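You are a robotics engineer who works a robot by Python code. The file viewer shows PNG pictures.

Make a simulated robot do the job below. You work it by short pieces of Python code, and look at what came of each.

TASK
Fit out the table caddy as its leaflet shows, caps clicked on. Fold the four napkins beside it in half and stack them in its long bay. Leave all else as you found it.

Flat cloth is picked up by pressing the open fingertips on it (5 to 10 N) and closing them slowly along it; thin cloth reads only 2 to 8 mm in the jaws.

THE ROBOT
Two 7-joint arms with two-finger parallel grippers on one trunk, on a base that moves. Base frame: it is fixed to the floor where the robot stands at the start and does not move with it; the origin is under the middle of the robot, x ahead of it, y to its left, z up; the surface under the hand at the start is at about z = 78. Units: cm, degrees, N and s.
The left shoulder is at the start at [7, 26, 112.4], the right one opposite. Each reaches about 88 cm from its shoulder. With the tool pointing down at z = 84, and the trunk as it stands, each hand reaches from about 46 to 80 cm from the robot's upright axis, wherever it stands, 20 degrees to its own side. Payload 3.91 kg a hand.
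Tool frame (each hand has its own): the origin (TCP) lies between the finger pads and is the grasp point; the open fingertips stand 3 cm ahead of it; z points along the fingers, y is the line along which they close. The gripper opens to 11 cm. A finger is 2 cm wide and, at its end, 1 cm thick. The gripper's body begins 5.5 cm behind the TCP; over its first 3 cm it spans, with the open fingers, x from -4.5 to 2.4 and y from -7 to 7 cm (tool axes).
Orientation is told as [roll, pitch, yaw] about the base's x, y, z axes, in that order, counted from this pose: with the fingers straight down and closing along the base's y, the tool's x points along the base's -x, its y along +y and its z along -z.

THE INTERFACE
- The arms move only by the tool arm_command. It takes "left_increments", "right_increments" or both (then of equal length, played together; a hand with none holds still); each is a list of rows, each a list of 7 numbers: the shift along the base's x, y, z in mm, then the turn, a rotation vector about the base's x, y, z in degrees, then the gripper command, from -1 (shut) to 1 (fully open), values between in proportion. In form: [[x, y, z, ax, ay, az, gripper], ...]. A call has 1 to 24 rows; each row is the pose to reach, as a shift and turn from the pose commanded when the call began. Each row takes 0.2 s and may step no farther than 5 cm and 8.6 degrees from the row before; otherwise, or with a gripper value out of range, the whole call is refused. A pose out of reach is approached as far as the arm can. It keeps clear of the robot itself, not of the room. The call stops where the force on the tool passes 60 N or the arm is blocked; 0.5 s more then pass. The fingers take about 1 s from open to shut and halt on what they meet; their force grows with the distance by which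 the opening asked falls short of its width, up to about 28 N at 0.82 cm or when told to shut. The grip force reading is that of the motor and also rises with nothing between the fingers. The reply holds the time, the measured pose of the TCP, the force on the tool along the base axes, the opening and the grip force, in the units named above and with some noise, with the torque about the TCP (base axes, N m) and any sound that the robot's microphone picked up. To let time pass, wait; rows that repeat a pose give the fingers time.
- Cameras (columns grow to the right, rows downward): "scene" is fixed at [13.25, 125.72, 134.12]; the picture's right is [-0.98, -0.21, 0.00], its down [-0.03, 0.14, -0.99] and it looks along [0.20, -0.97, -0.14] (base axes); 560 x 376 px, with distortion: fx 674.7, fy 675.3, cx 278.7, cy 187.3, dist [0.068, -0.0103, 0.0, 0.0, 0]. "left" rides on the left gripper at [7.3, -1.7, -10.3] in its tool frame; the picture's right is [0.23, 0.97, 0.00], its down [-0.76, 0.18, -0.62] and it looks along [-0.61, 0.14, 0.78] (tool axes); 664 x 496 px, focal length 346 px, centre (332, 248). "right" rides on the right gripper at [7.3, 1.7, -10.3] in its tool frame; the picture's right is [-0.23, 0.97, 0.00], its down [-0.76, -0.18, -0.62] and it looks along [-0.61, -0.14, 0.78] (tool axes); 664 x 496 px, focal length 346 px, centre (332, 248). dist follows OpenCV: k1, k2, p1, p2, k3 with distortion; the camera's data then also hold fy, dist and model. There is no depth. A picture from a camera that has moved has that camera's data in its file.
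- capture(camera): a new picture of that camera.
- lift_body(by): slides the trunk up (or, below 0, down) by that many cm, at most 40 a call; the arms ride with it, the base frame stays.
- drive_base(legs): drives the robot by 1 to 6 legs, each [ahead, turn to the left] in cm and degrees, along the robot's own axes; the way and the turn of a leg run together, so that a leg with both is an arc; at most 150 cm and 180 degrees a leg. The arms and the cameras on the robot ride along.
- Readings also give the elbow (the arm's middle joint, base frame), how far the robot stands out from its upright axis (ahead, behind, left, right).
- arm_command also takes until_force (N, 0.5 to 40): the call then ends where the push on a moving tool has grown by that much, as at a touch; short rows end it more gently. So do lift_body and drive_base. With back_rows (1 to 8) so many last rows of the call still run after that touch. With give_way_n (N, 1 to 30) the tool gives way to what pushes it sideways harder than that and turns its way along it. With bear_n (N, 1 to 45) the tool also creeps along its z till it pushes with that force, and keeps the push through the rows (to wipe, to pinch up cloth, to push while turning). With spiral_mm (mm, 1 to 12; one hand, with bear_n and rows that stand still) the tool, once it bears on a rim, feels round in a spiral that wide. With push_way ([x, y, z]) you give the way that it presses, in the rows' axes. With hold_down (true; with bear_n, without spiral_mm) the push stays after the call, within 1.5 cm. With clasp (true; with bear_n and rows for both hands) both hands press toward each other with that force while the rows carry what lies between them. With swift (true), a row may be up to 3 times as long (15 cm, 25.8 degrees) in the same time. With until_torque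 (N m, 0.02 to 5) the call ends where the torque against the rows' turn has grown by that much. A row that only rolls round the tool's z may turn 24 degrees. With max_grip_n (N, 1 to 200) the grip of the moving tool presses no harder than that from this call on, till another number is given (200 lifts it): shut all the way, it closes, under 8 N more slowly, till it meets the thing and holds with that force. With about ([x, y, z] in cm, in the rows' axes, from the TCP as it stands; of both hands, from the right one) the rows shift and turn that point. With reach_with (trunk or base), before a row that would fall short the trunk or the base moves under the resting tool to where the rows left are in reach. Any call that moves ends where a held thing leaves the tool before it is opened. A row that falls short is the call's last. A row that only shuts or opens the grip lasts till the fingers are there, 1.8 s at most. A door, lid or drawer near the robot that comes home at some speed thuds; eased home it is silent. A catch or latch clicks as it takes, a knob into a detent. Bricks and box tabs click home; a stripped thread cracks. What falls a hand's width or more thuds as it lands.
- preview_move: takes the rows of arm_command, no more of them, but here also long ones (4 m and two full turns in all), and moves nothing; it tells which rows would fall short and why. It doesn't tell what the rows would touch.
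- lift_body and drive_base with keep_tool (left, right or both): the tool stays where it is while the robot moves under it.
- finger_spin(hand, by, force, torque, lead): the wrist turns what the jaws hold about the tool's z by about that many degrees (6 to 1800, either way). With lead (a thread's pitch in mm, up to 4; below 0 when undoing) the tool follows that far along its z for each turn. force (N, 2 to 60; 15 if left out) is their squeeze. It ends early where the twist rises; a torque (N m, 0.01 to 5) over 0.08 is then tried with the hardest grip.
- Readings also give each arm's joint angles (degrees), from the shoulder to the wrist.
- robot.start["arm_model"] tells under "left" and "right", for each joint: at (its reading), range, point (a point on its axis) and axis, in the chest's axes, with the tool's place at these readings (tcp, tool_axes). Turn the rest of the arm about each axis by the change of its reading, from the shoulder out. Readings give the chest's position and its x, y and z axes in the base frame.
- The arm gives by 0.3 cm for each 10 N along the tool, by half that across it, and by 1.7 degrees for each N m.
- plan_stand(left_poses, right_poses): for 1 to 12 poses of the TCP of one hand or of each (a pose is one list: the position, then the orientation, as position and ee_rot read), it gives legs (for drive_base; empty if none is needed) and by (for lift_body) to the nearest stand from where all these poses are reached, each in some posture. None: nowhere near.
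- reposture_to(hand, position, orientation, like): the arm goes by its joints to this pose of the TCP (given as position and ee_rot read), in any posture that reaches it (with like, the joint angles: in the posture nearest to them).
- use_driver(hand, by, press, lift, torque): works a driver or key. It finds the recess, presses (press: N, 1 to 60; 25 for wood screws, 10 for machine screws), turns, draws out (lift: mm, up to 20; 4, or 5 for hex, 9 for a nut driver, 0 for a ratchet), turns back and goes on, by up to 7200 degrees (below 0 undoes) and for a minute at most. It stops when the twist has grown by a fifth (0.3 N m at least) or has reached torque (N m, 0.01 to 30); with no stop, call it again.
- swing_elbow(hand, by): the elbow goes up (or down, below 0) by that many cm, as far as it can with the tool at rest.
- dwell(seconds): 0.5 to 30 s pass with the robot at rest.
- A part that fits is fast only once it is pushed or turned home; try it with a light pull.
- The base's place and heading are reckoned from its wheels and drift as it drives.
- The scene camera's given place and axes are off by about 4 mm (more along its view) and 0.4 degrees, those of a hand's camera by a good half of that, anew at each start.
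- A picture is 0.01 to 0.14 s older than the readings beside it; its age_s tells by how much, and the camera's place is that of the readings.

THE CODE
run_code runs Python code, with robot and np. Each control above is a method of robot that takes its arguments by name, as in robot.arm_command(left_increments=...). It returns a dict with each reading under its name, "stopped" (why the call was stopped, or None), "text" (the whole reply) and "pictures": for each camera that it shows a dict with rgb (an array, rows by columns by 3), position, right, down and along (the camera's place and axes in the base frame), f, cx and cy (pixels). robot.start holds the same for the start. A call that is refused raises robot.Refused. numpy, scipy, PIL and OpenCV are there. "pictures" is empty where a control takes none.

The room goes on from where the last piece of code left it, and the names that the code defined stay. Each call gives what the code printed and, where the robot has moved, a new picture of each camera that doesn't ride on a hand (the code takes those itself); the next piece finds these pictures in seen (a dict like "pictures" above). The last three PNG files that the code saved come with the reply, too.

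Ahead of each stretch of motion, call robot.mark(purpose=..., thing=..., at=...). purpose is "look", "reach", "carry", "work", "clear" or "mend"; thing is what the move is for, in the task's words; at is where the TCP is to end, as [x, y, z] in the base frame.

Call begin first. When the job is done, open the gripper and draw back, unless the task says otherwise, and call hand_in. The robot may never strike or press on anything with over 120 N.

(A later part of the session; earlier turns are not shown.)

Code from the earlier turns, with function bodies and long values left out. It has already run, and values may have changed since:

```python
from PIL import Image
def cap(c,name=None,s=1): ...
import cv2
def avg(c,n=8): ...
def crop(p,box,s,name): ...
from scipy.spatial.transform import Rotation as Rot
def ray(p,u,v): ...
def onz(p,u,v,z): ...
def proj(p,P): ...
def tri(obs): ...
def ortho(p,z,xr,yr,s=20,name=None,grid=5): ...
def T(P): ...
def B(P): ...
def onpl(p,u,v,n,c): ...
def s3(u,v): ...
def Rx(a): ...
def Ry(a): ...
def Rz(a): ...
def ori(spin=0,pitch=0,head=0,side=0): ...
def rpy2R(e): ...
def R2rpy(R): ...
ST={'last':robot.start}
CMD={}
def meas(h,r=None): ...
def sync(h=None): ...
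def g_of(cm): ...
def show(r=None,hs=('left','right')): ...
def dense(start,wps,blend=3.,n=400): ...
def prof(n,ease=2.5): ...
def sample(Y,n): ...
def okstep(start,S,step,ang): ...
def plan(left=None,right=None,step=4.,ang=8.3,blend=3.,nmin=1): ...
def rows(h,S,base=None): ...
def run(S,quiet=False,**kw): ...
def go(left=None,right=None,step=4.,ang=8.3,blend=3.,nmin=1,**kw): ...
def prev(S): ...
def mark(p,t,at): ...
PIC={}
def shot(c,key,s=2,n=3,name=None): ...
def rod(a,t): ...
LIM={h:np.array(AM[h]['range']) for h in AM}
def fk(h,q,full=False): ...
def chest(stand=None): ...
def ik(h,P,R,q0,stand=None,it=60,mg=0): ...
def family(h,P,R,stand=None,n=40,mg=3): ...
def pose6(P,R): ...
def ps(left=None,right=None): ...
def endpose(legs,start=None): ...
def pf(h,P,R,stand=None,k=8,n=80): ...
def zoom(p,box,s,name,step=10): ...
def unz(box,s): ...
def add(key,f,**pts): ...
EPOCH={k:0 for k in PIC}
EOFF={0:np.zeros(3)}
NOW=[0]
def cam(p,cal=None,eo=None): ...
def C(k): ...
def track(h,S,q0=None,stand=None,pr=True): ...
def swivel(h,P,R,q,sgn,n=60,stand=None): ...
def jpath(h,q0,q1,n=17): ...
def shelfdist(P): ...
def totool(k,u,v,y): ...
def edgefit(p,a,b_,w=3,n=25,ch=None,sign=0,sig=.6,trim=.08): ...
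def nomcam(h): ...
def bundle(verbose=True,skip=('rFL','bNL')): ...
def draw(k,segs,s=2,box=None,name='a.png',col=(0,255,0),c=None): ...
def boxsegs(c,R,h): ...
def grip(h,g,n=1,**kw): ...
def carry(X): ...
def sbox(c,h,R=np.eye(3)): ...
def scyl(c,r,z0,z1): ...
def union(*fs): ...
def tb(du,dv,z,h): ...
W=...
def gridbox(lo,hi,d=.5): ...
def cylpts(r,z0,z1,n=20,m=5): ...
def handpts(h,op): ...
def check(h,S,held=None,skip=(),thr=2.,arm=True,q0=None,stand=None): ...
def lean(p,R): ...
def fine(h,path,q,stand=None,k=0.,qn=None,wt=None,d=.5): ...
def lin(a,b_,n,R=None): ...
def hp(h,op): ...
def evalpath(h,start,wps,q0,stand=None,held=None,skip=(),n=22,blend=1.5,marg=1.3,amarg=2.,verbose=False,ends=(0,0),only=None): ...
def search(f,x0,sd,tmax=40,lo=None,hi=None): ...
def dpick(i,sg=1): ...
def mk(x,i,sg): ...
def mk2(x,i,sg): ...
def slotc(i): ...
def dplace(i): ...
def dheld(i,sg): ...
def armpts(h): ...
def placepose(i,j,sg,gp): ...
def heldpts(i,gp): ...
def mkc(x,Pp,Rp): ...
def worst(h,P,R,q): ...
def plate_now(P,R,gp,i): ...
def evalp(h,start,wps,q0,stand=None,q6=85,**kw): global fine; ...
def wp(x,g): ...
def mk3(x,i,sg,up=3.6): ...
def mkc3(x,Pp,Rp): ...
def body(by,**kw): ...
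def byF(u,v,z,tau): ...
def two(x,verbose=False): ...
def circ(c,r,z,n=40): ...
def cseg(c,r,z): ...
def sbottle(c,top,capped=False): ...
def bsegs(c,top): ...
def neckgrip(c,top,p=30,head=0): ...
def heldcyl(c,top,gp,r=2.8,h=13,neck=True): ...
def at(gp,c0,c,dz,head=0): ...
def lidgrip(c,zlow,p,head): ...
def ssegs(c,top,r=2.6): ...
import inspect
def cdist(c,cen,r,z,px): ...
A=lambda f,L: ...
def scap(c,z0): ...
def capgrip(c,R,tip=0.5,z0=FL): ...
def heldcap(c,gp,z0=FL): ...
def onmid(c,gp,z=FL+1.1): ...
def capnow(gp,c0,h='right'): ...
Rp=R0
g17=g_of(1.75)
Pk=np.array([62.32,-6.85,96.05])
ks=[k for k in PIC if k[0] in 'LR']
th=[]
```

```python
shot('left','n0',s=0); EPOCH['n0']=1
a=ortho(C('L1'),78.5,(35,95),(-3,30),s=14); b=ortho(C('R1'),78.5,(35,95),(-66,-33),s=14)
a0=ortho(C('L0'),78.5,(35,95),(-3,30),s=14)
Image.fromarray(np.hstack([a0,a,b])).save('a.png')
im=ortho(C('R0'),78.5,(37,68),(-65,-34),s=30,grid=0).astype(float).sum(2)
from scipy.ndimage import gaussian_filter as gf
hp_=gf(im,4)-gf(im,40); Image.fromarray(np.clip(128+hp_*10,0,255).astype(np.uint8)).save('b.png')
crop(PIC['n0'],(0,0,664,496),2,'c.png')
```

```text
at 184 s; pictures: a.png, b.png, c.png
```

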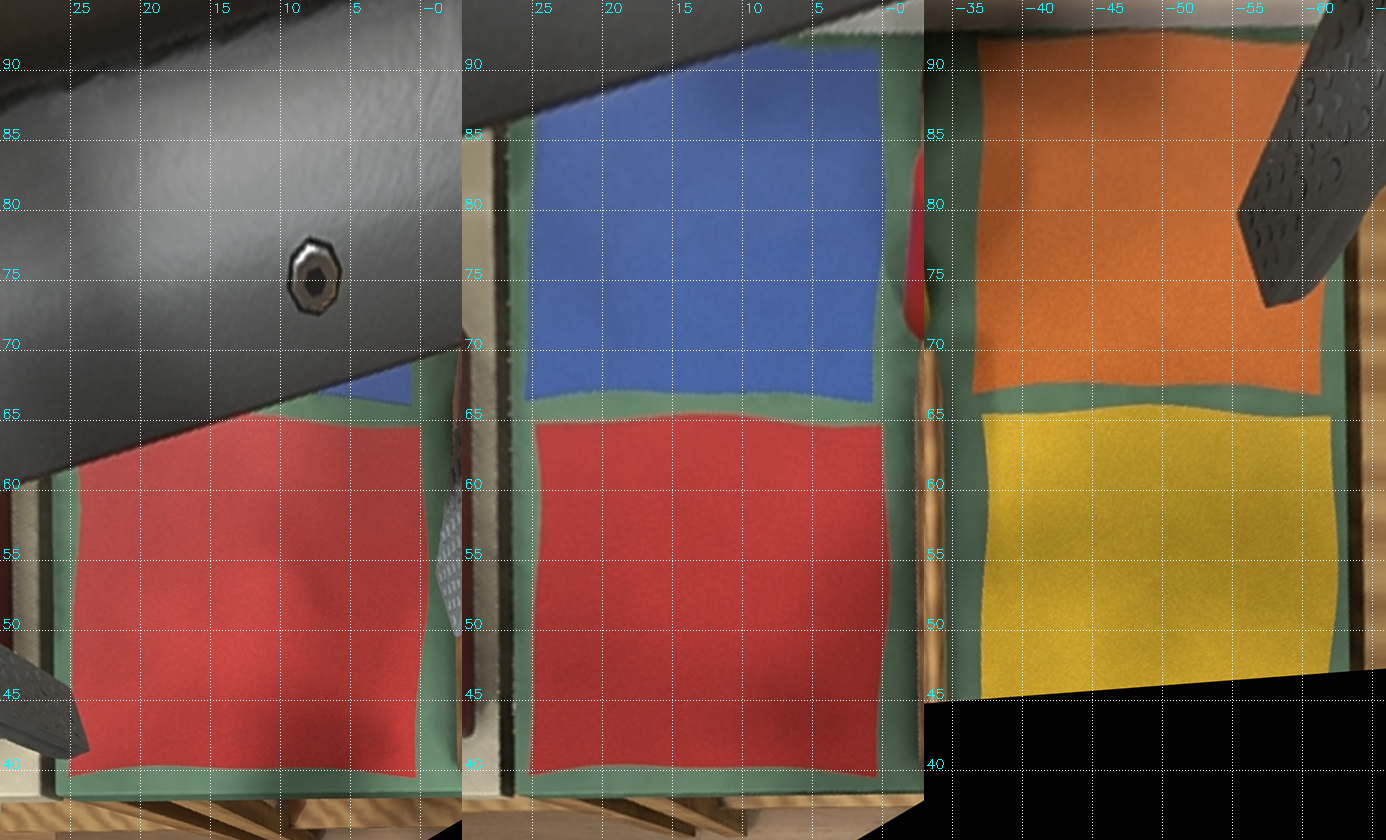

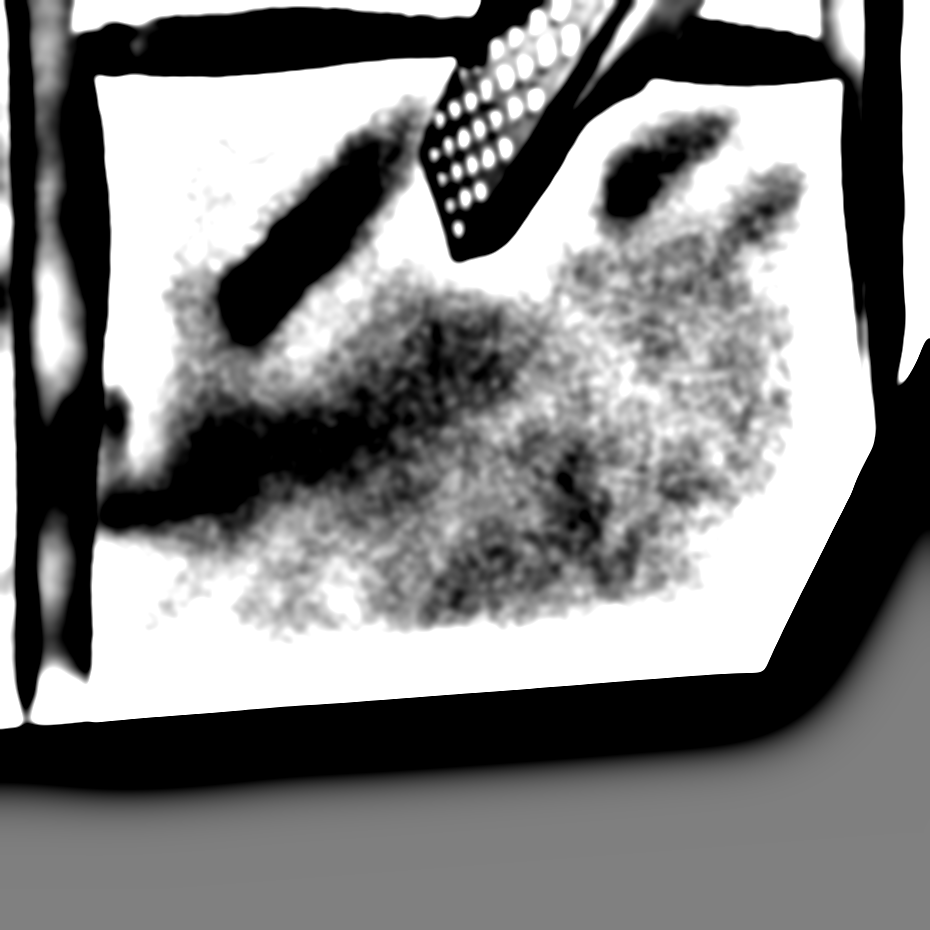

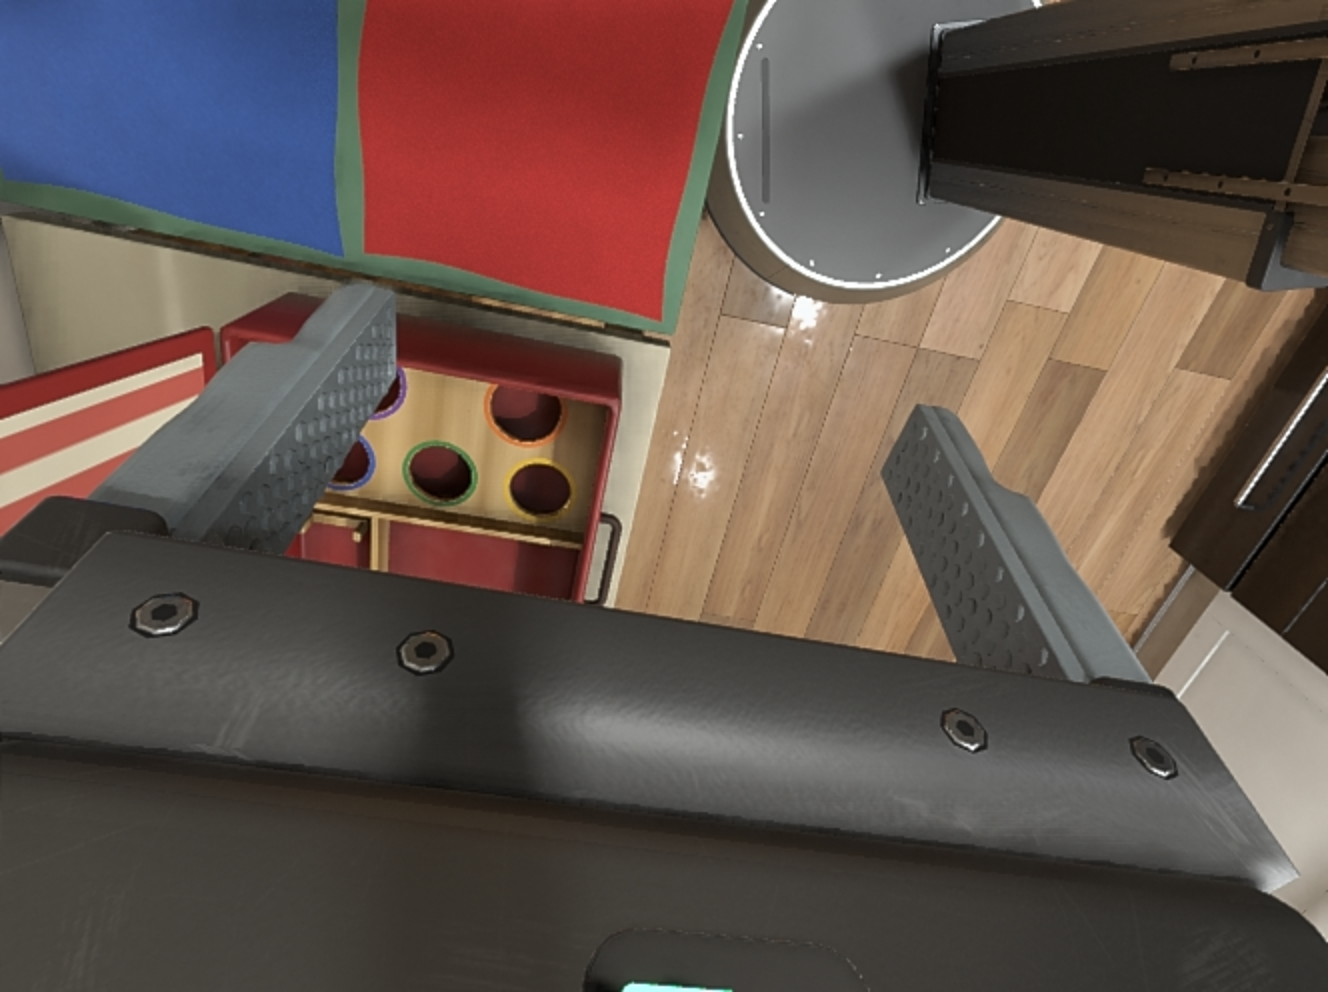

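```python
W['red']=sbottle([62.28,-6.95],92.45,True)
def segd(a,b,c,d,n=12):
    X=np.linspace(a,b,n); Y=np.linspace(c,d,n); return np.linalg.norm(X[:,None]-Y[None],axis=2).min()
def armcaps(pts,P,R):
    return [(pts[3],pts[4],5.0),(pts[3],pts[3],7.5),(pts[4],pts[4],5.8),(pts[4],pts[5],5.0),(pts[5],P-10*R[:,2],4.5),(pts[1],pts[3],7.)]
def armgap(l,r):
    return min(segd(a,b,c,d)-r1-r2 for a,b,r1 in armcaps(*l) for c,d,r2 in armcaps(*r))
def simboth(stand,seq,qL,qR,n=6,verbose=True,only=('shelf','wall','redbox','handle','red','yellow')):
    "seq: list of (name,(PL,RL),(PR,RR)); tracks both arms"
    q={'left':np.array(qL,float),'right':np.array(qR,float)}; cost=0; out=[]
    c,Rc=chest(stand); cur={}
    for h in q:
        p,r=fk(h,q[h]); cur[h]=(p@Rc.T+c,Rc@r)
    for name,L,R_ in seq:
        tr={}; line=name+': '
        for h,tg in (('left',L),('right',R_)):
            tg=tg or cur[h]; a=cur[h]; rv=Rot.from_matrix(tg[1]@a[1].T).as_rotvec()
            path=[(a[0]*(1-s)+np.array(tg[0])*s,Rot.from_rotvec(rv*s).as_matrix()@a[1]) for s in np.arange(1,n+1)/n]
            o=fine(h,path,q[h],stand,d=1.2); tr[h]=[(x[2],*pp) for x,pp in zip(o,path)]; qs=np.array([x[0] for x in o]); err=max(x[1] for x in o)
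            lm=np.minimum(qs-LIM[h][:,0],LIM[h][:,1]-qs).min(0); q[h]=qs[-1]; cur[h]=(np.array(tg[0],float),tg[1])
            ob=min((W[w](np.linspace(a_,b_,6)).min()-r_,w) for t in tr[h] for a_,b_,r_ in armcaps(*t)[:5] for w in only)
            cost+=10*max(0,err-.05)+.05*(np.maximum(0,np.array([8,8,8,8,10,3,8])-lm)**2).sum()+.3*max(0,np.abs(qs[:,5]).max()-82)**2+2*max(0,3-ob[0])**2
            line+='\n    %s %s err %.2f lm %.0f(j%d) ob %.1f %s elb %s j5 %s'%(h[0],q[h].round(0),err,lm.min(),lm.argmin()+1,ob[0],ob[1],o[-1][2][3].round(0),o[-1][2][4].round(0))
        g=min(armgap(l,r) for l,r in zip(tr['left'],tr['right'])); cost+=2*max(0,4-g)**2
        if verbose: print(line+' gap %.1f'%g)
    return cost,q
ZT=81.45
def hp2(c,lean,z,sp=9.6,spin=90,head=0):
    "both hands on a line through c; lean = (left,right) side lean; z = height of TCP if upright"
    out=[]
    for s,l in ((1,lean[0]),(-1,lean[1])):
        R=Rz(head)@Rx(l)@ori(spin if np.isscalar(spin) else spin[0 if s>0 else 1],0,0); tip=np.array([c[0],c[1],z-3.0+abs(np.sin(np.radians(l)))*.8])+Rz(head)@[0,s*sp,0]; out.append((tip-3.0*R[:,2],R))
    return tuple(out)
VB=-18.45
def cycle(c,lean,lean2=None,**k):
    lean2=lean2 or lean
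    return [('over',*hp2(c,lean,88,**k)),('pinch',*hp2(c,lean,ZT,**k)),('lift',*hp2(c,lean,99,**k)),('bay',*hp2((53,VB),lean2,99,**k)),('touch',*hp2((55.5,VB),lean2,92.3,**k)),('lay',*hp2((44.7,VB),lean2,83,**k)),('up',*hp2((45,VB),lean2,93,**k))]
qL=ST['last']['left_joint angles']; qR=ST['last']['right_joint angles']
for stand in ((10.5,-18.4,0,140.4),(10.5,-18.4,0,130),(10.5,2,0,140.4)):
    print('=====',stand)
    c,q=simboth(stand,cycle((52.4,12.6),(0,10)),qL,qR); print(c)
```

```text
===== (10.5, -18.4, 0, 140.4)
over: 
    l [  84.   43. -146.   96.  -31.   -9. -130.] err 0.00 lm 1(j3) ob 6.7 redbox elb [ 46.  32. 135.] j5 [ 53.  23. 115.]
    r [ 44. -22. -67.  40. -62. -48.  36.] err 3.02 lm 1(j2) ob 3.3 handle elb [ 39. -28. 114.] j5 [ 54. -11. 109.] gap 12.5
pinch: 
    l [  74.   38. -145.   84.  -25.   -7. -132.] err 0.02 lm 1(j3) ob 4.3 redbox elb [ 46.  30. 129.] j5 [ 53.  23. 108.]
    r [ 30. -22. -47.  37. -36. -62.  -4.] err 5.27 lm 1(j2) ob 5.3 red elb [ 39. -28. 114.] j5 [ 53. -11. 104.] gap 12.5
lift: 
    l [ 101.   49. -146.  111.  -43.   -8. -126.] err 0.00 lm 1(j3) ob 4.9 redbox elb [ 43.  35. 143.] j5 [ 53.  23. 126.]
    r [ 60. -22. -76.  54. -82. -33.  67.] err 4.11 lm 1(j2) ob 6.0 red elb [ 49. -27. 128.] j5 [ 55.  -5. 124.] gap 12.5
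bay: 
    l [  93.    6. -129.  107.  -52.   -8.  -83.] err 0.00 lm 4(j3) ob 11.8 red elb [ 55.   9. 140.] j5 [ 54.  -9. 126.]
    r [ 64.  23. -84. 107. -82. -23.  79.] err 0.02 lm 1(j5) ob 10.5 shelf elb [ 50. -56. 125.] j5 [ 56. -34. 125.] gap 12.5
touch: 
    l [  85.    4. -133.   94.  -47.   -8.  -92.] err 0.00 lm 14(j3) ob 4.9 handle elb [ 55.   8. 135.] j5 [ 57.  -9. 119.]
    r [ 59.  22. -86.  93. -73. -25.  63.] err 0.00 lm 3(j5) ob 5.8 handle elb [ 49. -55. 122.] j5 [ 58. -35. 118.] gap 12.5
lay: 
    l [  71.    2. -138.   96.  -43.  -24.  -87.] err 0.00 lm 9(j3) ob 4.0 handle elb [ 53.   7. 126.] j5 [ 48.  -9. 109.]
    r [ 45.  24. -92.  97. -60. -38.  59.] err 0.00 lm 13(j5) ob 5.1 handle elb [ 43. -57. 115.] j5 [ 49. -35. 107.] gap 12.5
up: 
    l [  83.    3. -132.  113.  -52.  -22.  -75.] err 0.00 lm 10(j3) ob 8.7 handle elb [ 55.   7. 134.] j5 [ 48. -10. 119.]
    r [ 54.  24. -89. 114. -79. -35.  83.] err 0.00 lm 5(j5) ob 9.5 handle elb [ 47. -57. 120.] j5 [ 49. -34. 118.] gap 12.4
148.48508114296195
===== (10.5, -18.4, 0, 130)
over: 
    l [ 100.   49. -146.  110.  -42.   -8. -126.] err 0.00 lm 1(j3) ob 6.7 redbox elb [ 44.  35. 132.] j5 [ 53.  23. 115.]
    r [ 69. -22. -97.  59. -71. -14.  77.] err 3.05 lm 1(j2) ob -0.3 handle elb [ 47. -27. 113.] j5 [ 57.  -6. 112.] gap 12.5
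pinch: 
    l [  90.   46. -145.  102.  -35.  -10. -129.] err 0.02 lm 2(j3) ob 4.3 redbox elb [ 45.  34. 127.] j5 [ 53.  23. 108.]
    r [ 48. -22. -69.  47. -69. -46.  47.] err 2.94 lm 1(j2) ob 5.4 red elb [ 45. -27. 110.] j5 [ 55.  -7. 105.] gap 12.5
lift: 
    l [ 118.   53. -145.  120.  -54.   -0. -121.] err 0.00 lm 1(j3) ob 4.9 redbox elb [ 40.  37. 139.] j5 [ 52.  22. 126.]
    r [ 78. -22. -84.  68. -83. -14.  87.] err 2.92 lm 1(j2) ob 6.1 red elb [ 51. -27. 123.] j5 [ 54.  -4. 125.] gap 12.5
bay: 
    l [ 107.    7. -125.  117.  -53.    1.  -75.] err 0.00 lm 5(j3) ob 11.8 red elb [ 54.  10. 140.] j5 [ 53.  -9. 126.]
    r [ 81.  23. -88. 119. -83.  -8.  94.] err 0.00 lm 1(j5) ob 10.0 shelf elb [ 53. -57. 125.] j5 [ 54. -33. 125.] gap 12.5
touch: 
    l [  99.    6. -130.  107.  -50.   -2.  -83.] err 0.00 lm 17(j3) ob 4.9 handle elb [ 55.   9. 134.] j5 [ 56.  -9. 119.]
    r [ 74.  23. -91. 107. -77. -14.  81.] err 0.00 lm 2(j5) ob 5.8 handle elb [ 52. -56. 120.] j5 [ 57. -33. 118.] gap 12.5
lay: 
    l [  85.    1. -135.  114.  -49.  -22.  -73.] err 0.00 lm 12(j3) ob 4.0 handle elb [ 55.   6. 125.] j5 [ 47. -10. 109.]
    r [ 61.  23. -98. 115. -72. -33.  86.] err 0.00 lm 8(j5) ob 5.1 handle elb [ 49. -56. 112.] j5 [ 49. -33. 108.] gap 12.1
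up: 
    l [  99.    2. -129.  126.  -53.  -14.  -64.] err 0.00 lm 13(j3) ob 8.7 handle elb [ 55.   7. 134.] j5 [ 47. -10. 120.]
    r [ 73.  22. -94. 129. -82. -22. 105.] err 0.00 lm 2(j5) ob 9.5 handle elb [ 52. -55. 119.] j5 [ 48. -32. 119.] gap 11.1
140.12283593323662
===== (10.5, 2, 0, 140.4)
over: 
    l [  83.   16. -142.  100.  -37.  -15. -100.] err 0.00 lm 5(j3) ob 6.7 redbox elb [ 54.  37. 133.] j5 [ 54.  23. 114.]
    r [ 59.   6. -98.  82. -64. -26.  69.] err 0.00 lm 16(j5) ob 4.3 handle elb [ 50. -25. 120.] j5 [ 56.  -3. 113.] gap 12.5
pinch: 
    l [  74.   14. -144.   88.  -32.  -14. -105.] err 0.02 lm 3(j3) ob 4.3 redbox elb [ 53.  35. 128.] j5 [ 54.  23. 108.]
    r [  54.    4. -101.   70.  -54.  -24.   59.] err 0.00 lm 22(j5) ob 5.4 red elb [ 48. -23. 117.] j5 [ 55.  -4. 107.] gap 12.5
lift: 
    l [  97.   19. -139.  115.  -44.  -12.  -92.] err 0.00 lm 4(j3) ob 4.9 redbox elb [ 54.  38. 143.] j5 [ 54.  22. 126.]
    r [ 68.   7. -91.  97. -79. -22.  87.] err 0.00 lm 5(j5) ob 6.2 red elb [ 53. -25. 126.] j5 [ 55.  -2. 125.] gap 12.5
bay: 
    l [  88.  -22. -123.   76.  -58.    6.  -80.] err 0.00 lm 1(j2) ob 11.8 red elb [ 52.  11. 138.] j5 [ 52.  -9. 126.]
    r [ 66.  53. -88. 111. -70. -14.  54.] err 0.02 lm 6(j5) ob 11.4 shelf elb [ 41. -52. 130.] j5 [ 54. -34. 125.] gap 12.5
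touch: 
    l [  74.  -22. -118.   56.  -63.   -1.  -98.] err 0.02 lm 1(j2) ob 4.9 handle elb [ 50.  11. 129.] j5 [ 56.  -9. 119.]
    r [ 60.  48. -90.  97. -63. -15.  43.] err 0.00 lm 15(j5) ob 5.8 handle elb [ 41. -50. 127.] j5 [ 57. -35. 118.] gap 12.5
lay: 
    l [  59.  -22. -121.   61.  -60.  -16.  -94.] err 0.01 lm 1(j2) ob 4.0 handle elb [ 46.  11. 121.] j5 [ 47.  -9. 109.]
    r [ 45.  51. -94. 101. -45. -26.  36.] err 0.00 lm 24(j5) ob 5.1 handle elb [ 36. -51. 122.] j5 [ 47. -36. 108.] gap 12.5
up: 
    l [  69.  -19. -112.   79.  -72.  -16.  -81.] err 0.00 lm 2(j2) ob 8.7 handle elb [ 50.  13. 127.] j5 [ 47.  -9. 119.]
    r [ 55.  57. -92. 118. -60. -25.  51.] err 0.00 lm 24(j5) ob 9.5 handle elb [ 37. -54. 127.] j5 [ 48. -35. 118.] gap 12.5
13.587614565578134
at 184 s; pictures: none, as the robot has not moved
```

```python
def dragseq(h,c,lean,lean2):
    i=0 if h=='left' else 1
    def one(u,z): 
        p=hp2((u,c[1]),(lean,lean),z,sp=0)[0]; return (p,None) if h=='left' else (None,p)
    return [('dover',*one(c[0],86)),('dpress',*one(c[0],ZT)),('dpull',*one(c[0]-26,ZT)),('dup',*one(c[0]-26,86))]
res=[]
for zc in (140.4,134):
  for hd in (0,-5,-10):
    for lean in ((0,10),(-5,10),(-8,8),(-5,15)):
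        st=(10.5,2.9,hd,zc)
        seq=cycle((52.4,12.6),lean)+dragseq('left',(70.5,13),lean[0],0)
        c,q=simboth(st,seq,qL,qR,n=3,verbose=False); res.append((round(c,1),zc,hd,lean))
res.sort(); print(res[:10])
_,zc,hd,lean_=res[0]
simboth((10.5,2.9,hd,zc),cycle((52.4,12.6),lean_)+dragseq('left',(70.5,13),lean_[0],0),qL,qR)
```

```text
[(np.float64(3.8), 140.4, -10, (-5, 15)), (np.float64(5.1), 134, -10, (-5, 15)), (np.float64(5.1), 140.4, -10, (-8, 8)), (np.float64(5.1), 140.4, -10, (-5, 10)), (np.float64(6.7), 140.4, -5, (-8, 8)), (np.float64(7.7), 140.4, -5, (-5, 15)), (np.float64(9.2), 140.4, -5, (-5, 10)), (np.float64(9.4), 134, -5, (-5, 15)), (np.float64(10.0), 134, -10, (-8, 8)), (np.float64(11.0), 134, -10, (-5, 10))]
over: 
    l [  80.   32. -141.  108.  -31.  -22. -103.] err 0.00 lm 6(j3) ob 5.9 redbox elb [ 57.  40. 132.] j5 [ 55.  25. 114.]
    r [ 59.  -1. -98.  75. -59. -21.  57.] err 0.02 lm 17(j5) ob 4.3 handle elb [ 45. -26. 120.] j5 [ 55.  -6. 113.] gap 14.7
pinch: 
    l [  72.   29. -142.   97.  -25.  -20. -108.] err 0.01 lm 5(j3) ob 3.2 redbox elb [ 56.  38. 127.] j5 [ 55.  26. 108.]
    r [  53.   -4. -102.   61.  -50.  -17.   48.] err 0.00 lm 19(j2) ob 4.8 red elb [ 43. -24. 117.] j5 [ 54.  -6. 107.] gap 14.7
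lift: 
    l [  96.   35. -141.  124.  -41.  -19.  -93.] err 0.00 lm 5(j3) ob 3.9 redbox elb [ 57.  42. 141.] j5 [ 55.  25. 125.]
    r [ 68.   1. -91.  90. -73. -19.  74.] err 0.00 lm 11(j5) ob 5.6 red elb [ 48. -28. 126.] j5 [ 55.  -5. 124.] gap 14.7
bay: 
    l [  91.   -9. -125.   91.  -50.   -2.  -70.] err 0.00 lm 10(j3) ob 11.7 red elb [ 57.  13. 139.] j5 [ 53.  -6. 126.]
    r [ 69.  42. -89. 100. -69.  -7.  44.] err 0.02 lm 11(j5) ob 11.4 handle elb [ 36. -52. 130.] j5 [ 54. -36. 125.] gap 14.7
touch: 
    l [  83.  -11. -131.   78.  -45.   -0.  -78.] err 0.00 lm 12(j2) ob 4.8 red elb [ 56.  12. 134.] j5 [ 56.  -6. 119.]
    r [ 64.  37. -91.  85. -62.  -7.  33.] err 0.00 lm 16(j5) ob 6.3 handle elb [ 38. -49. 126.] j5 [ 56. -36. 118.] gap 14.7
lay: 
    l [  69.  -16. -136.   78.  -43.  -14.  -74.] err 0.00 lm 7(j2) ob 4.4 handle elb [ 52.   9. 125.] j5 [ 46.  -7. 110.]
    r [ 50.  42. -95.  92. -48. -16.  28.] err 0.00 lm 24(j5) ob 5.6 handle elb [ 31. -51. 121.] j5 [ 46. -38. 108.] gap 14.7
up: 
    l [  82.  -14. -128.   95.  -50.  -13.  -63.] err 0.00 lm 8(j2) ob 9.0 handle elb [ 55.  10. 133.] j5 [ 47.  -7. 120.]
    r [ 59.  48. -92. 108. -60. -16.  42.] err 0.00 lm 24(j5) ob 10.0 handle elb [ 32. -54. 126.] j5 [ 46. -37. 118.] gap 14.7
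dover: 
    l [  78.   11. -142.   62.  -31.   13. -106.] err 0.00 lm 5(j3) ob 4.1 shelf elb [ 59.  26. 130.] j5 [ 69.  15. 113.]
    r [ 59.  48. -92. 108. -60. -16.  42.] err 0.00 lm 24(j5) ob 12.4 handle elb [ 32. -54. 126.] j5 [ 46. -37. 118.] gap 18.7
dpress: 
    l [  71.    7. -144.   51.  -28.   16. -108.] err 0.02 lm 3(j3) ob 6.0 shelf elb [ 57.  24. 126.] j5 [ 68.  15. 108.]
    r [ 59.  48. -92. 108. -60. -16.  42.] err 0.00 lm 24(j5) ob 12.4 handle elb [ 32. -54. 126.] j5 [ 46. -37. 118.] gap 38.0
dpull: 
    l [  69.   14. -143.  103.  -30.  -31.  -90.] err 0.00 lm 4(j3) ob 9.8 shelf elb [ 56.  29. 125.] j5 [ 49.  15. 107.]
    r [ 59.  48. -92. 108. -60. -16.  42.] err 0.00 lm 24(j5) ob 12.4 handle elb [ 32. -54. 126.] j5 [ 46. -37. 118.] gap 36.9
dup: 
    l [  74.   15. -142.  112.  -34.  -33.  -84.] err 0.01 lm 5(j3) ob 12.4 redbox elb [ 58.  29. 128.] j5 [ 49.  15. 112.]
    r [ 59.  48. -92. 108. -60. -16.  42.] err 0.00 lm 24(j5) ob 12.4 handle elb [ 32. -54. 126.] j5 [ 46. -37. 118.] gap 36.8
at 184 s; pictures: none, as the robot has not moved
```

```python
shot('scene','S7',s=0); 
G=np.stack(np.meshgrid(np.arange(35,95,.7),np.arange(24,75,.7),np.arange(79,135,.7),indexing='ij'),-1).reshape(-1,3)
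d=W['redbox'](G); X=G[np.abs(d)<.3]; print(X.min(0),X.max(0))
for zz in (85,95,105,115): 
    m=np.abs(X[:,2]-zz)<.4
    if m.any(): print(zz,X[m].min(0),X[m].max(0))
ims=[]
for k in ('S7','n0'):
    c=C(k); im=np.array(Image.fromarray(PIC[k]['rgb']).resize((PIC[k]['rgb'].shape[1]*2,PIC[k]['rgb'].shape[0]*2),Image.BICUBIC))
    Xs=X[np.random.rand(len(X))<.15]; ok=(Xs-c['position'])@c['along']>1; uv=(proj(c,Xs[ok])*2).round().astype(int)
    for u,v in uv:
        if 0<=u<im.shape[1] and 0<=v<im.shape[0]: im[v,u]=(0,255,0)
    ims.append(im)
Image.fromarray(ims[0]).save('a.png'); Image.fromarray(ims[1]).save('b.png'); crop(PIC['L1'],(0,0,664,496),2,'c.png')
```

```text
[41.3 31.  79. ] [79.1 74.4 90.9]
85 [41.3 31.  84.6] [79.1 74.4 85.3]
at 184 s; pictures: a.png, b.png, c.png
```

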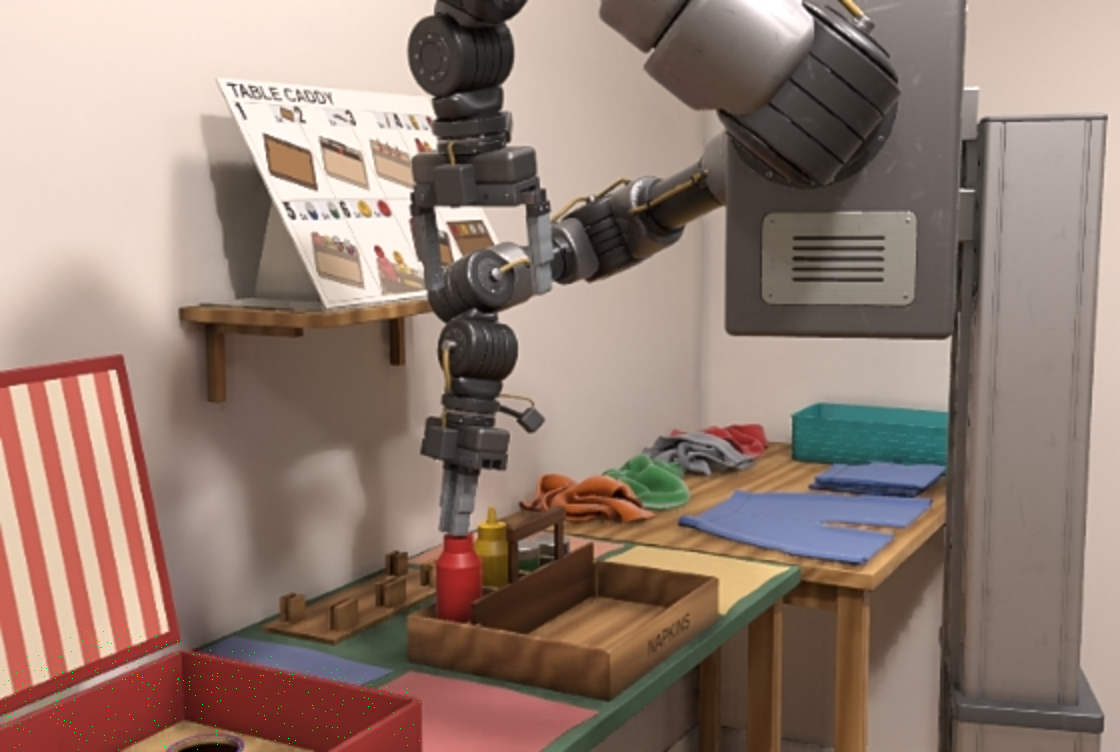

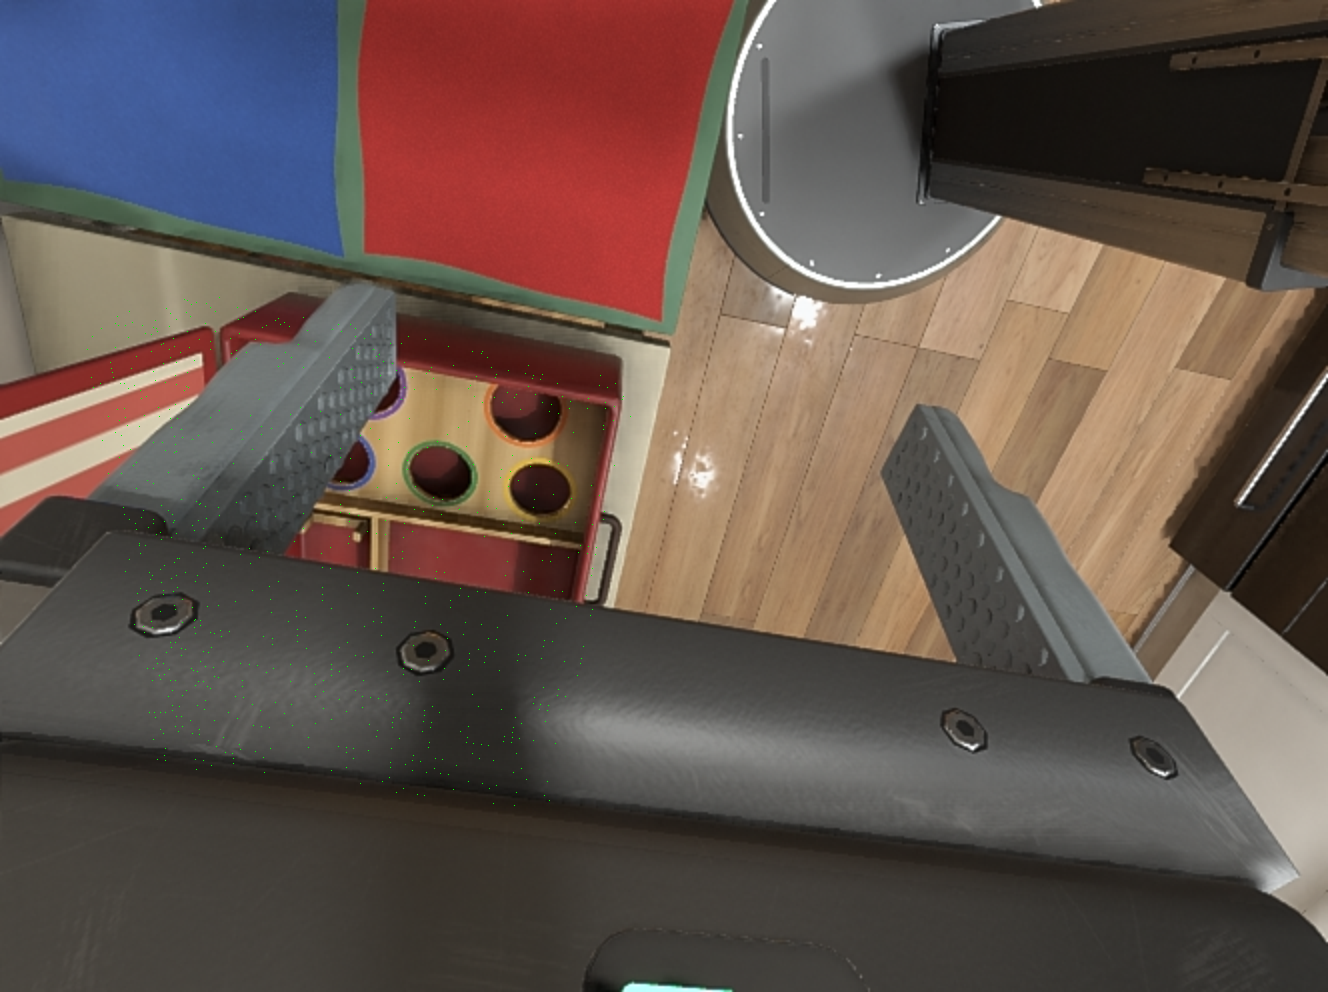

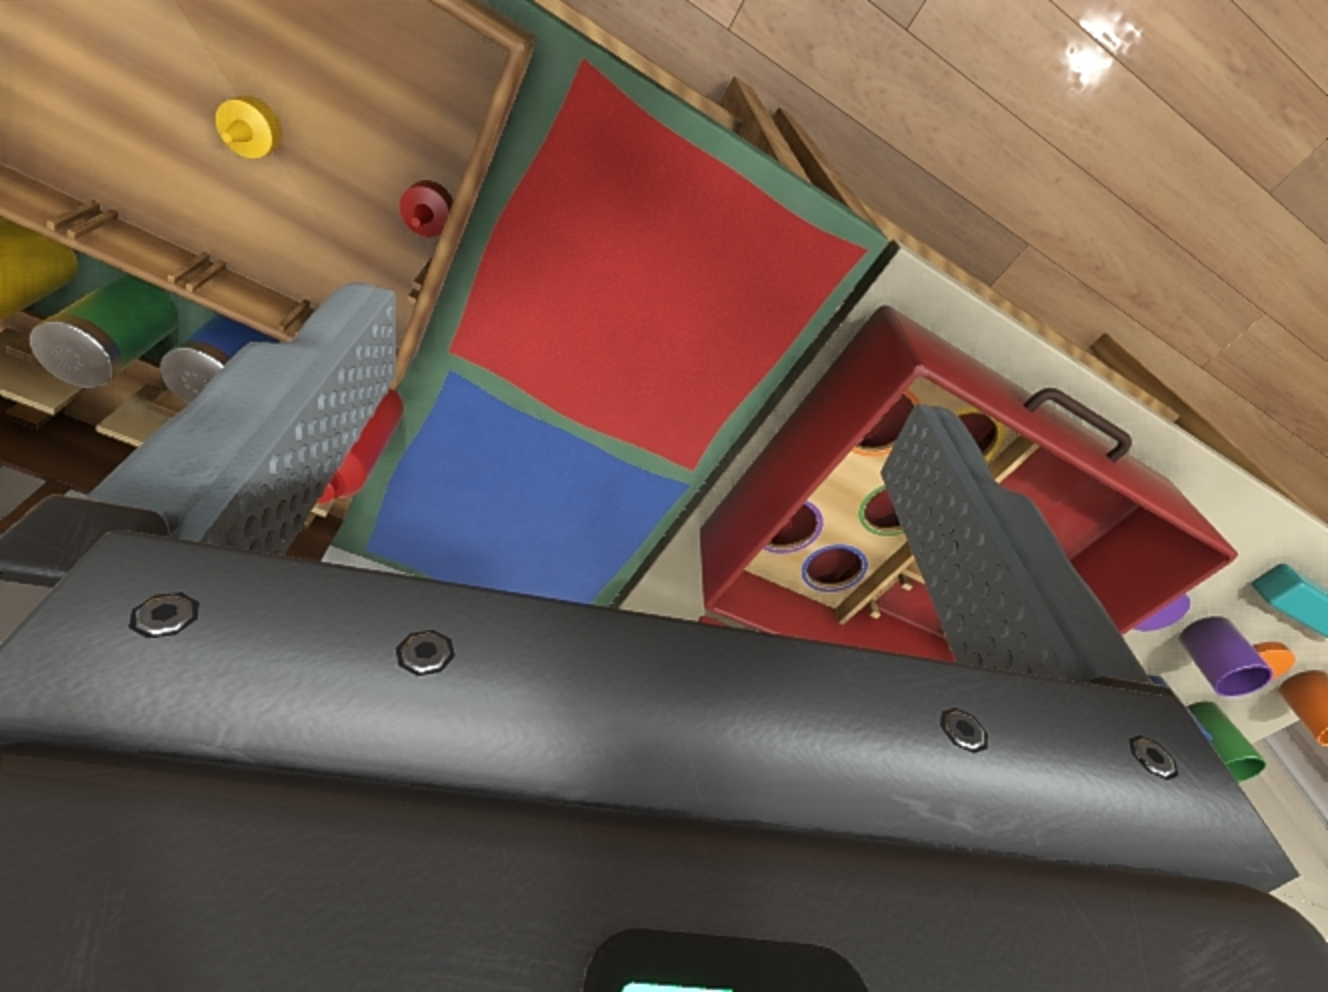

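```python
zz=lambda x,y:((x+.5)/2-.5,(y+.5)/2-.5)
print(tri([(C('n0'),*zz(617,403)),(C('L1'),*zz(922,368)),(C('S7'),*zz(419,699))]))
print(tri([(C('n0'),*zz(224,330)),(C('L1'),*zz(707,612)),(C('S7'),*zz(183,651))]))
print(tri([(C('n0'),*zz(620,357)),(C('L1'),*zz(886,306))]))
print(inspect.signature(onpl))
for v in (29,30,31): print(onpl(C('S7'),*zz(123,356),np.array([0,1.,0]),v), onpl(C('S7'),*zz(178,642),np.array([0,1.,0]),v))
```

```text
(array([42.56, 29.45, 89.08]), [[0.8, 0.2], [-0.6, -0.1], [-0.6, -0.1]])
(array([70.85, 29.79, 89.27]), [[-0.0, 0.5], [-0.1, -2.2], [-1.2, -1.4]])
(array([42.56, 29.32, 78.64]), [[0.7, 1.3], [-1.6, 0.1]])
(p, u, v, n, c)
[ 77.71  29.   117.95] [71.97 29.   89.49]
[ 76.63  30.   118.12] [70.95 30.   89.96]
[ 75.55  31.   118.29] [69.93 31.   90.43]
at 184 s; pictures: none, as the robot has not moved
```

```python
Rl=Ry(np.degrees(np.arctan2(6,28.6)))
print(Rl[:,2])
W['redbox']=union(sbox(np.array([56.8,49,83.8]),np.array([14.3,19.7,5.4])),sbox(np.array([74.4,49,103.7]),np.array([.9,19.6,14.7]),Rl))
print(W['redbox'](np.array([[77,31,117.],[71.5,31,91],[60,27,85]])))
def hp2(c,lean,z,sp=9.4,head=0,pitch=0):
    "both hands on a line through c; lean=(left,right) side lean; z = TCP height if upright; pitch leans them toward the robot about the fingertips"
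    out=[]
    for s,l in ((1,lean[0]),(-1,lean[1])):
        R=Rz(head)@Ry(-pitch)@Rx(l)@ori(90,0,0); tip=np.array([c[0],c[1],z-3.0+abs(np.sin(np.radians(l)))*.8])+Rz(head)@[0,s*sp,0]; out.append((tip-3.0*R[:,2],R))
    return tuple(out)
def cycle(c,lean,lean2=None,p=15):
    lean2=lean2 or lean
    return [('over',*hp2(c,lean,88)),('pinch',*hp2(c,lean,ZT)),('lift',*hp2(c,lean,100)),('bay',*hp2((53,VB),lean2,100)),('touch',*hp2((55.5,VB),lean2,92.3)),('lay',*hp2((44.7,VB),lean2,83.5,pitch=p)),('up',*hp2((44,VB),lean2,93,pitch=p/2))]
Pw=np.array([54,-1.,100.5]); Rw=Rx(8)@ori(90,0,0)
c,q=simboth(None,[('up',None,(np.array([62.3,-6.8,99.3]),Rp)),('back',None,(Pw,Rw))],qL,qR)
# base turn with the tools kept
q_={h:q[h].copy() for h in q}
for hd in np.linspace(17.4,-9,14):
    q_['left']=ik('left',*CMD['left'],q_['left'],(8.74,2.72,hd,140.4),mg=1)[0]; q_['right']=ik('right',Pw,Rw,q_['right'],(8.74,2.72,hd,140.4),mg=1)[0]
print(q_)
for hd,ln in ((-9,(-3,8)),(-12,(-3,8))):
    print('=====',hd,ln)
    print(simboth((8.74,2.72,hd,140.4),cycle((52.4,12.6),ln)+dragseq('left',(70.5,13),ln[0],0),q_['left'],q_['right'],verbose=hd==-12)[0])
```

```text
[0.21 0.   0.98]
[-0.71 -0.67  2.3 ]
up: 
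    l [ 129.    8. -110.  124.  -46.   22.  -78.] err 0.00 lm 20(j4) ob 30.4 shelf elb [ 36.  41. 163.] j5 [ 41.  21. 153.]
    r [ 68.  43. -87. 105. -72. -20.  94.] err 0.00 lm 12(j5) ob 3.2 shelf elb [ 57. -34. 129.] j5 [ 63. -12. 125.] gap 27.0
back: 
    l [ 129.    8. -110.  124.  -46.   22.  -78.] err 0.00 lm 20(j4) ob 30.4 shelf elb [ 36.  41. 163.] j5 [ 41.  21. 153.]
    r [ 69.  33. -90. 116. -79. -22.  97.] err 0.00 lm 5(j5) ob 5.2 shelf elb [ 58. -28. 129.] j5 [ 57.  -4. 126.] gap 17.3
{'left': array([ 151.64,   19.87, -146.  ,  143.  ,  -22.9 ,   18.29,  -65.25]), 'right': array([ 72.93,   0.65, -92.55,  85.47, -77.85, -14.64,  73.4 ])}
===== -9 (-3, 8)
19.06142846741253
===== -12 (-3, 8)
over: 
    l [  83.   30. -146.  107.  -29.  -20. -100.] err 0.16 lm 1(j3) ob 6.5 redbox elb [ 57.  37. 134.] j5 [ 55.  24. 114.]
    r [  61.  -11. -102.   62.  -63.  -18.   58.] err 0.00 lm 8(j5) ob 7.6 red elb [ 43. -21. 122.] j5 [ 54.  -2. 114.] gap 12.3
pinch: 
    l [  74.   27. -146.   95.  -24.  -18. -105.] err 0.02 lm 1(j3) ob 2.5 redbox elb [ 56.  35. 128.] j5 [ 55.  24. 108.]
    r [  55.  -15. -107.   47.  -55.  -14.   48.] err 0.00 lm 8(j2) ob 5.9 red elb [ 41. -18. 119.] j5 [ 54.  -2. 108.] gap 12.3
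lift: 
    l [ 100.   34. -145.  124.  -39.  -17.  -91.] err 0.00 lm 1(j3) ob 4.0 redbox elb [ 57.  39. 144.] j5 [ 55.  24. 126.]
    r [ 72.  -8. -93.  80. -78. -16.  73.] err 0.00 lm 6(j5) ob 6.7 red elb [ 46. -23. 129.] j5 [ 54.  -2. 126.] gap 12.3
bay: 
    l [  94.   -9. -129.   91.  -48.    3.  -68.] err 0.00 lm 5(j3) ob 12.6 red elb [ 55.  11. 141.] j5 [ 53.  -7. 127.]
    r [ 73.  34. -91.  96. -75. -10.  48.] err 0.02 lm 5(j5) ob 12.5 handle elb [ 37. -49. 131.] j5 [ 54. -33. 126.] gap 12.3
touch: 
    l [  85.  -11. -135.   76.  -43.    4.  -76.] err 0.00 lm 12(j2) ob 4.9 red elb [ 55.  10. 135.] j5 [ 55.  -7. 119.]
    r [ 67.  28. -94.  79. -66. -10.  36.] err 0.00 lm 10(j5) ob 5.5 handle elb [ 38. -46. 127.] j5 [ 56. -33. 119.] gap 12.3
lay: 
    l [  70.  -22. -142.   81.  -49.  -27.  -60.] err 0.00 lm 1(j2) ob 4.6 handle elb [ 48.   5. 126.] j5 [ 40.  -9. 109.]
    r [ 49.  42. -99. 100. -34. -36.  23.] err 0.00 lm 21(j5) ob 5.2 handle elb [ 27. -51. 120.] j5 [ 39. -36. 108.] gap 12.2
up: 
    l [  83.  -17. -131.   97.  -54.  -19.  -55.] err 0.00 lm 2(j2) ob 12.0 handle elb [ 52.   6. 134.] j5 [ 42.  -9. 119.]
    r [ 61.  43. -96. 112. -61. -30.  47.] err 0.00 lm 23(j5) ob 12.4 handle elb [ 30. -53. 126.] j5 [ 43. -34. 118.] gap 12.2
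dover: 
    l [  79.   10. -146.   60.  -30.   16. -104.] err 0.00 lm 1(j3) ob 4.1 shelf elb [ 58.  24. 131.] j5 [ 68.  14. 112.]
    r [ 61.  43. -96. 112. -61. -30.  47.] err 0.00 lm 23(j5) ob 14.0 handle elb [ 30. -53. 126.] j5 [ 43. -34. 118.] gap 16.4
dpress: 
    l [  71.    7. -146.   47.  -28.   19. -107.] err 0.02 lm 1(j3) ob 5.4 shelf elb [ 56.  23. 126.] j5 [ 68.  14. 108.]
    r [ 61.  43. -96. 112. -61. -30.  47.] err 0.00 lm 23(j5) ob 14.0 handle elb [ 30. -53. 126.] j5 [ 43. -34. 118.] gap 38.0
dpull: 
    l [  70.   14. -144.  102.  -31.  -29.  -87.] err 0.00 lm 3(j3) ob 9.3 shelf elb [ 56.  27. 125.] j5 [ 48.  14. 107.]
    r [ 61.  43. -96. 112. -61. -30.  47.] err 0.00 lm 23(j5) ob 14.0 handle elb [ 30. -53. 126.] j5 [ 43. -34. 118.] gap 34.3
dup: 
    l [  76.   15. -143.  110.  -35.  -31.  -82.] err 0.01 lm 3(j3) ob 11.4 redbox elb [ 57.  27. 129.] j5 [ 48.  14. 112.]
    r [ 61.  43. -96. 112. -61. -30.  47.] err 0.00 lm 23(j5) ob 14.0 handle elb [ 30. -53. 126.] j5 [ 43. -34. 118.] gap 34.3
26.224335104464245
at 184 s; pictures: none, as the robot has not moved
```

```python
res=[]
for ln in ((-4,8),(-7,10),(-7,14)):
    hov=hp2((52.4,12.6),ln,90)
    c0,q=simboth(None,[('up',None,(np.array([62.3,-6.8,99.3]),Rp)),('mid',(np.array([50,21,108.]),hov[0][1]),(np.array([55,0,98.]),hov[1][1])),('hov',*hov)],qL,qR,verbose=ln==(-7,10))
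    for hd in (-4,-7,-10):
        q_={h:q[h].copy() for h in q}
        for a in np.linspace(17.4,hd,14):
            for i,h in enumerate(('left','right')): q_[h]=ik(h,*hov[i],q_[h],(8.74,2.72,a,140.4),mg=1)[0]
        for l2 in ((ln[0],ln[1]),(ln[0]-5,ln[1]-3)):
            c=simboth((8.74,2.72,hd,140.4),cycle((52.4,12.6),ln,l2)+dragseq('left',(70.5,13),ln[0],0),q_['left'],q_['right'],n=3,verbose=False)[0]
            res.append((round(c,1),round(c0,1),ln,l2,hd,q_))
res.sort(key=lambda x:x[0])
for x in res[:8]: print(x[:5])
x=res[0]; simboth((8.74,2.72,x[4],140.4),cycle((52.4,12.6),x[2],x[3])+dragseq('left',(70.5,13),x[2][0],0),x[5]['left'],x[5]['right'])
```

```text
up: 
    l [ 129.    8. -110.  124.  -46.   22.  -78.] err 0.00 lm 20(j4) ob 30.4 shelf elb [ 36.  41. 163.] j5 [ 41.  21. 153.]
    r [ 68.  43. -87. 105. -72. -20.  94.] err 0.00 lm 12(j5) ob 3.2 shelf elb [ 57. -34. 129.] j5 [ 63. -12. 125.] gap 27.0
mid: 
    l [ 106.    5. -128.  108.  -43.    5.  -97.] err 0.00 lm 19(j3) ob 22.4 redbox elb [ 43.  41. 149.] j5 [ 49.  24. 135.]
    r [ 66.  33. -90. 110. -74. -24.  90.] err 0.00 lm 10(j5) ob 4.8 shelf elb [ 58. -28. 127.] j5 [ 58.  -5. 124.] gap 16.5
hov: 
    l [  84.   -0. -138.   83.  -35.    2. -112.] err 0.00 lm 9(j3) ob 7.7 redbox elb [ 44.  39. 134.] j5 [ 52.  26. 117.]
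    r [ 58.  27. -93. 101. -65. -31.  82.] err 0.00 lm 11(j5) ob 8.0 shelf elb [ 56. -25. 122.] j5 [ 56.  -2. 115.] gap 13.6
(np.float64(13.3), np.float64(0.0), (-7, 14), (-7, 14), -4)
(np.float64(13.7), np.float64(0.0), (-7, 14), (-12, 11), -4)
(np.float64(14.0), np.float64(0.0), (-7, 14), (-12, 11), -7)
(np.float64(15.4), np.float64(0.0), (-7, 10), (-7, 10), -4)
(np.float64(16.0), np.float64(0.2), (-4, 8), (-4, 8), -7)
(np.float64(16.2), np.float64(0.0), (-7, 10), (-12, 7), -4)
(np.float64(16.3), np.float64(0.0), (-7, 10), (-12, 7), -7)
(np.float64(16.4), np.float64(0.0), (-7, 14), (-12, 11), -10)
over: 
    l [  83.   24. -143.  101.  -28.  -14. -106.] err 0.00 lm 4(j3) ob 6.0 redbox elb [ 53.  40. 133.] j5 [ 54.  26. 114.]
    r [ 59.   4. -96.  77. -60. -22.  60.] err 0.00 lm 22(j5) ob 6.8 red elb [ 46. -26. 120.] j5 [ 55.  -5. 113.] gap 14.5
pinch: 
    l [  74.   21. -144.   89.  -23.  -12. -110.] err 0.02 lm 3(j3) ob 1.6 redbox elb [ 52.  38. 128.] j5 [ 54.  26. 108.]
    r [  54.    1. -100.   64.  -51.  -19.   50.] err 0.00 lm 24(j2) ob 5.0 red elb [ 44. -24. 117.] j5 [ 54.  -5. 107.] gap 14.5
lift: 
    l [  99.   28. -141.  117.  -37.  -11.  -97.] err 0.00 lm 3(j3) ob 3.3 redbox elb [ 53.  42. 144.] j5 [ 54.  26. 126.]
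    r [ 68.   6. -89.  93. -76. -19.  78.] err 0.00 lm 8(j5) ob 5.8 red elb [ 49. -27. 127.] j5 [ 55.  -4. 126.] gap 14.5
bay: 
    l [  93.  -15. -127.   84.  -46.    4.  -75.] err 0.00 lm 8(j2) ob 12.5 red elb [ 53.  14. 140.] j5 [ 52.  -5. 127.]
    r [ 68.  49. -86. 104. -70.  -8.  47.] err 0.02 lm 9(j5) ob 12.1 shelf elb [ 37. -52. 130.] j5 [ 54. -36. 126.] gap 14.5
touch: 
    l [  83.  -17. -134.   69.  -41.    6.  -83.] err 0.00 lm 6(j2) ob 4.8 red elb [ 51.  12. 134.] j5 [ 55.  -5. 119.]
    r [ 62.  43. -88.  88. -62.  -8.  35.] err 0.00 lm 15(j5) ob 6.1 handle elb [ 39. -49. 126.] j5 [ 56. -36. 118.] gap 14.5
lay: 
    l [  66.  -22. -137.   78.  -47.  -30.  -74.] err 0.00 lm 1(j2) ob 5.0 handle elb [ 47.  10. 125.] j5 [ 41.  -7. 109.]
    r [ 39.  54. -93. 103. -26. -30.  18.] err 0.00 lm 26(j5) ob 5.7 handle elb [ 28. -53. 121.] j5 [ 39. -38. 107.] gap 14.5
up: 
    l [  79.  -18. -125.   92.  -55.  -22.  -67.] err 0.00 lm 2(j2) ob 12.2 handle elb [ 51.  12. 132.] j5 [ 43.  -7. 119.]
    r [ 52.  57. -90. 117. -51. -27.  40.] err 0.00 lm 27(j4) ob 12.7 handle elb [ 30. -55. 126.] j5 [ 43. -37. 118.] gap 14.5
dover: 
    l [  74.    2. -140.   45.  -34.   22. -114.] err 0.00 lm 7(j3) ob 5.5 shelf elb [ 53.  25. 128.] j5 [ 68.  15. 112.]
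    r [ 52.  57. -90. 117. -51. -27.  40.] err 0.00 lm 27(j4) ob 14.3 handle elb [ 30. -55. 126.] j5 [ 43. -37. 118.] gap 18.6
dpress: 
    l [  65.   -4. -146.   26.  -30.   31. -115.] err 0.01 lm 1(j3) ob 6.7 shelf elb [ 50.  22. 122.] j5 [ 67.  15. 107.]
    r [ 52.  57. -90. 117. -51. -27.  40.] err 0.00 lm 27(j4) ob 14.3 handle elb [ 30. -55. 126.] j5 [ 43. -37. 118.] gap 37.7
dpull: 
    l [  68.   13. -136.   97.  -33.  -26.  -99.] err 0.00 lm 10(j3) ob 10.2 redbox elb [ 52.  33. 124.] j5 [ 48.  17. 107.]
    r [ 52.  57. -90. 117. -51. -27.  40.] err 0.00 lm 27(j4) ob 14.3 handle elb [ 30. -55. 126.] j5 [ 43. -37. 118.] gap 37.3
dup: 
    l [  73.   15. -135.  106.  -37.  -27.  -93.] err 0.01 lm 11(j3) ob 10.5 redbox elb [ 53.  33. 128.] j5 [ 48.  17. 112.]
    r [ 52.  57. -90. 117. -51. -27.  40.] err 0.00 lm 27(j4) ob 14.3 handle elb [ 30. -55. 126.] j5 [ 43. -37. 118.] gap 37.1
at 184 s; pictures: none, as the robot has not moved
```

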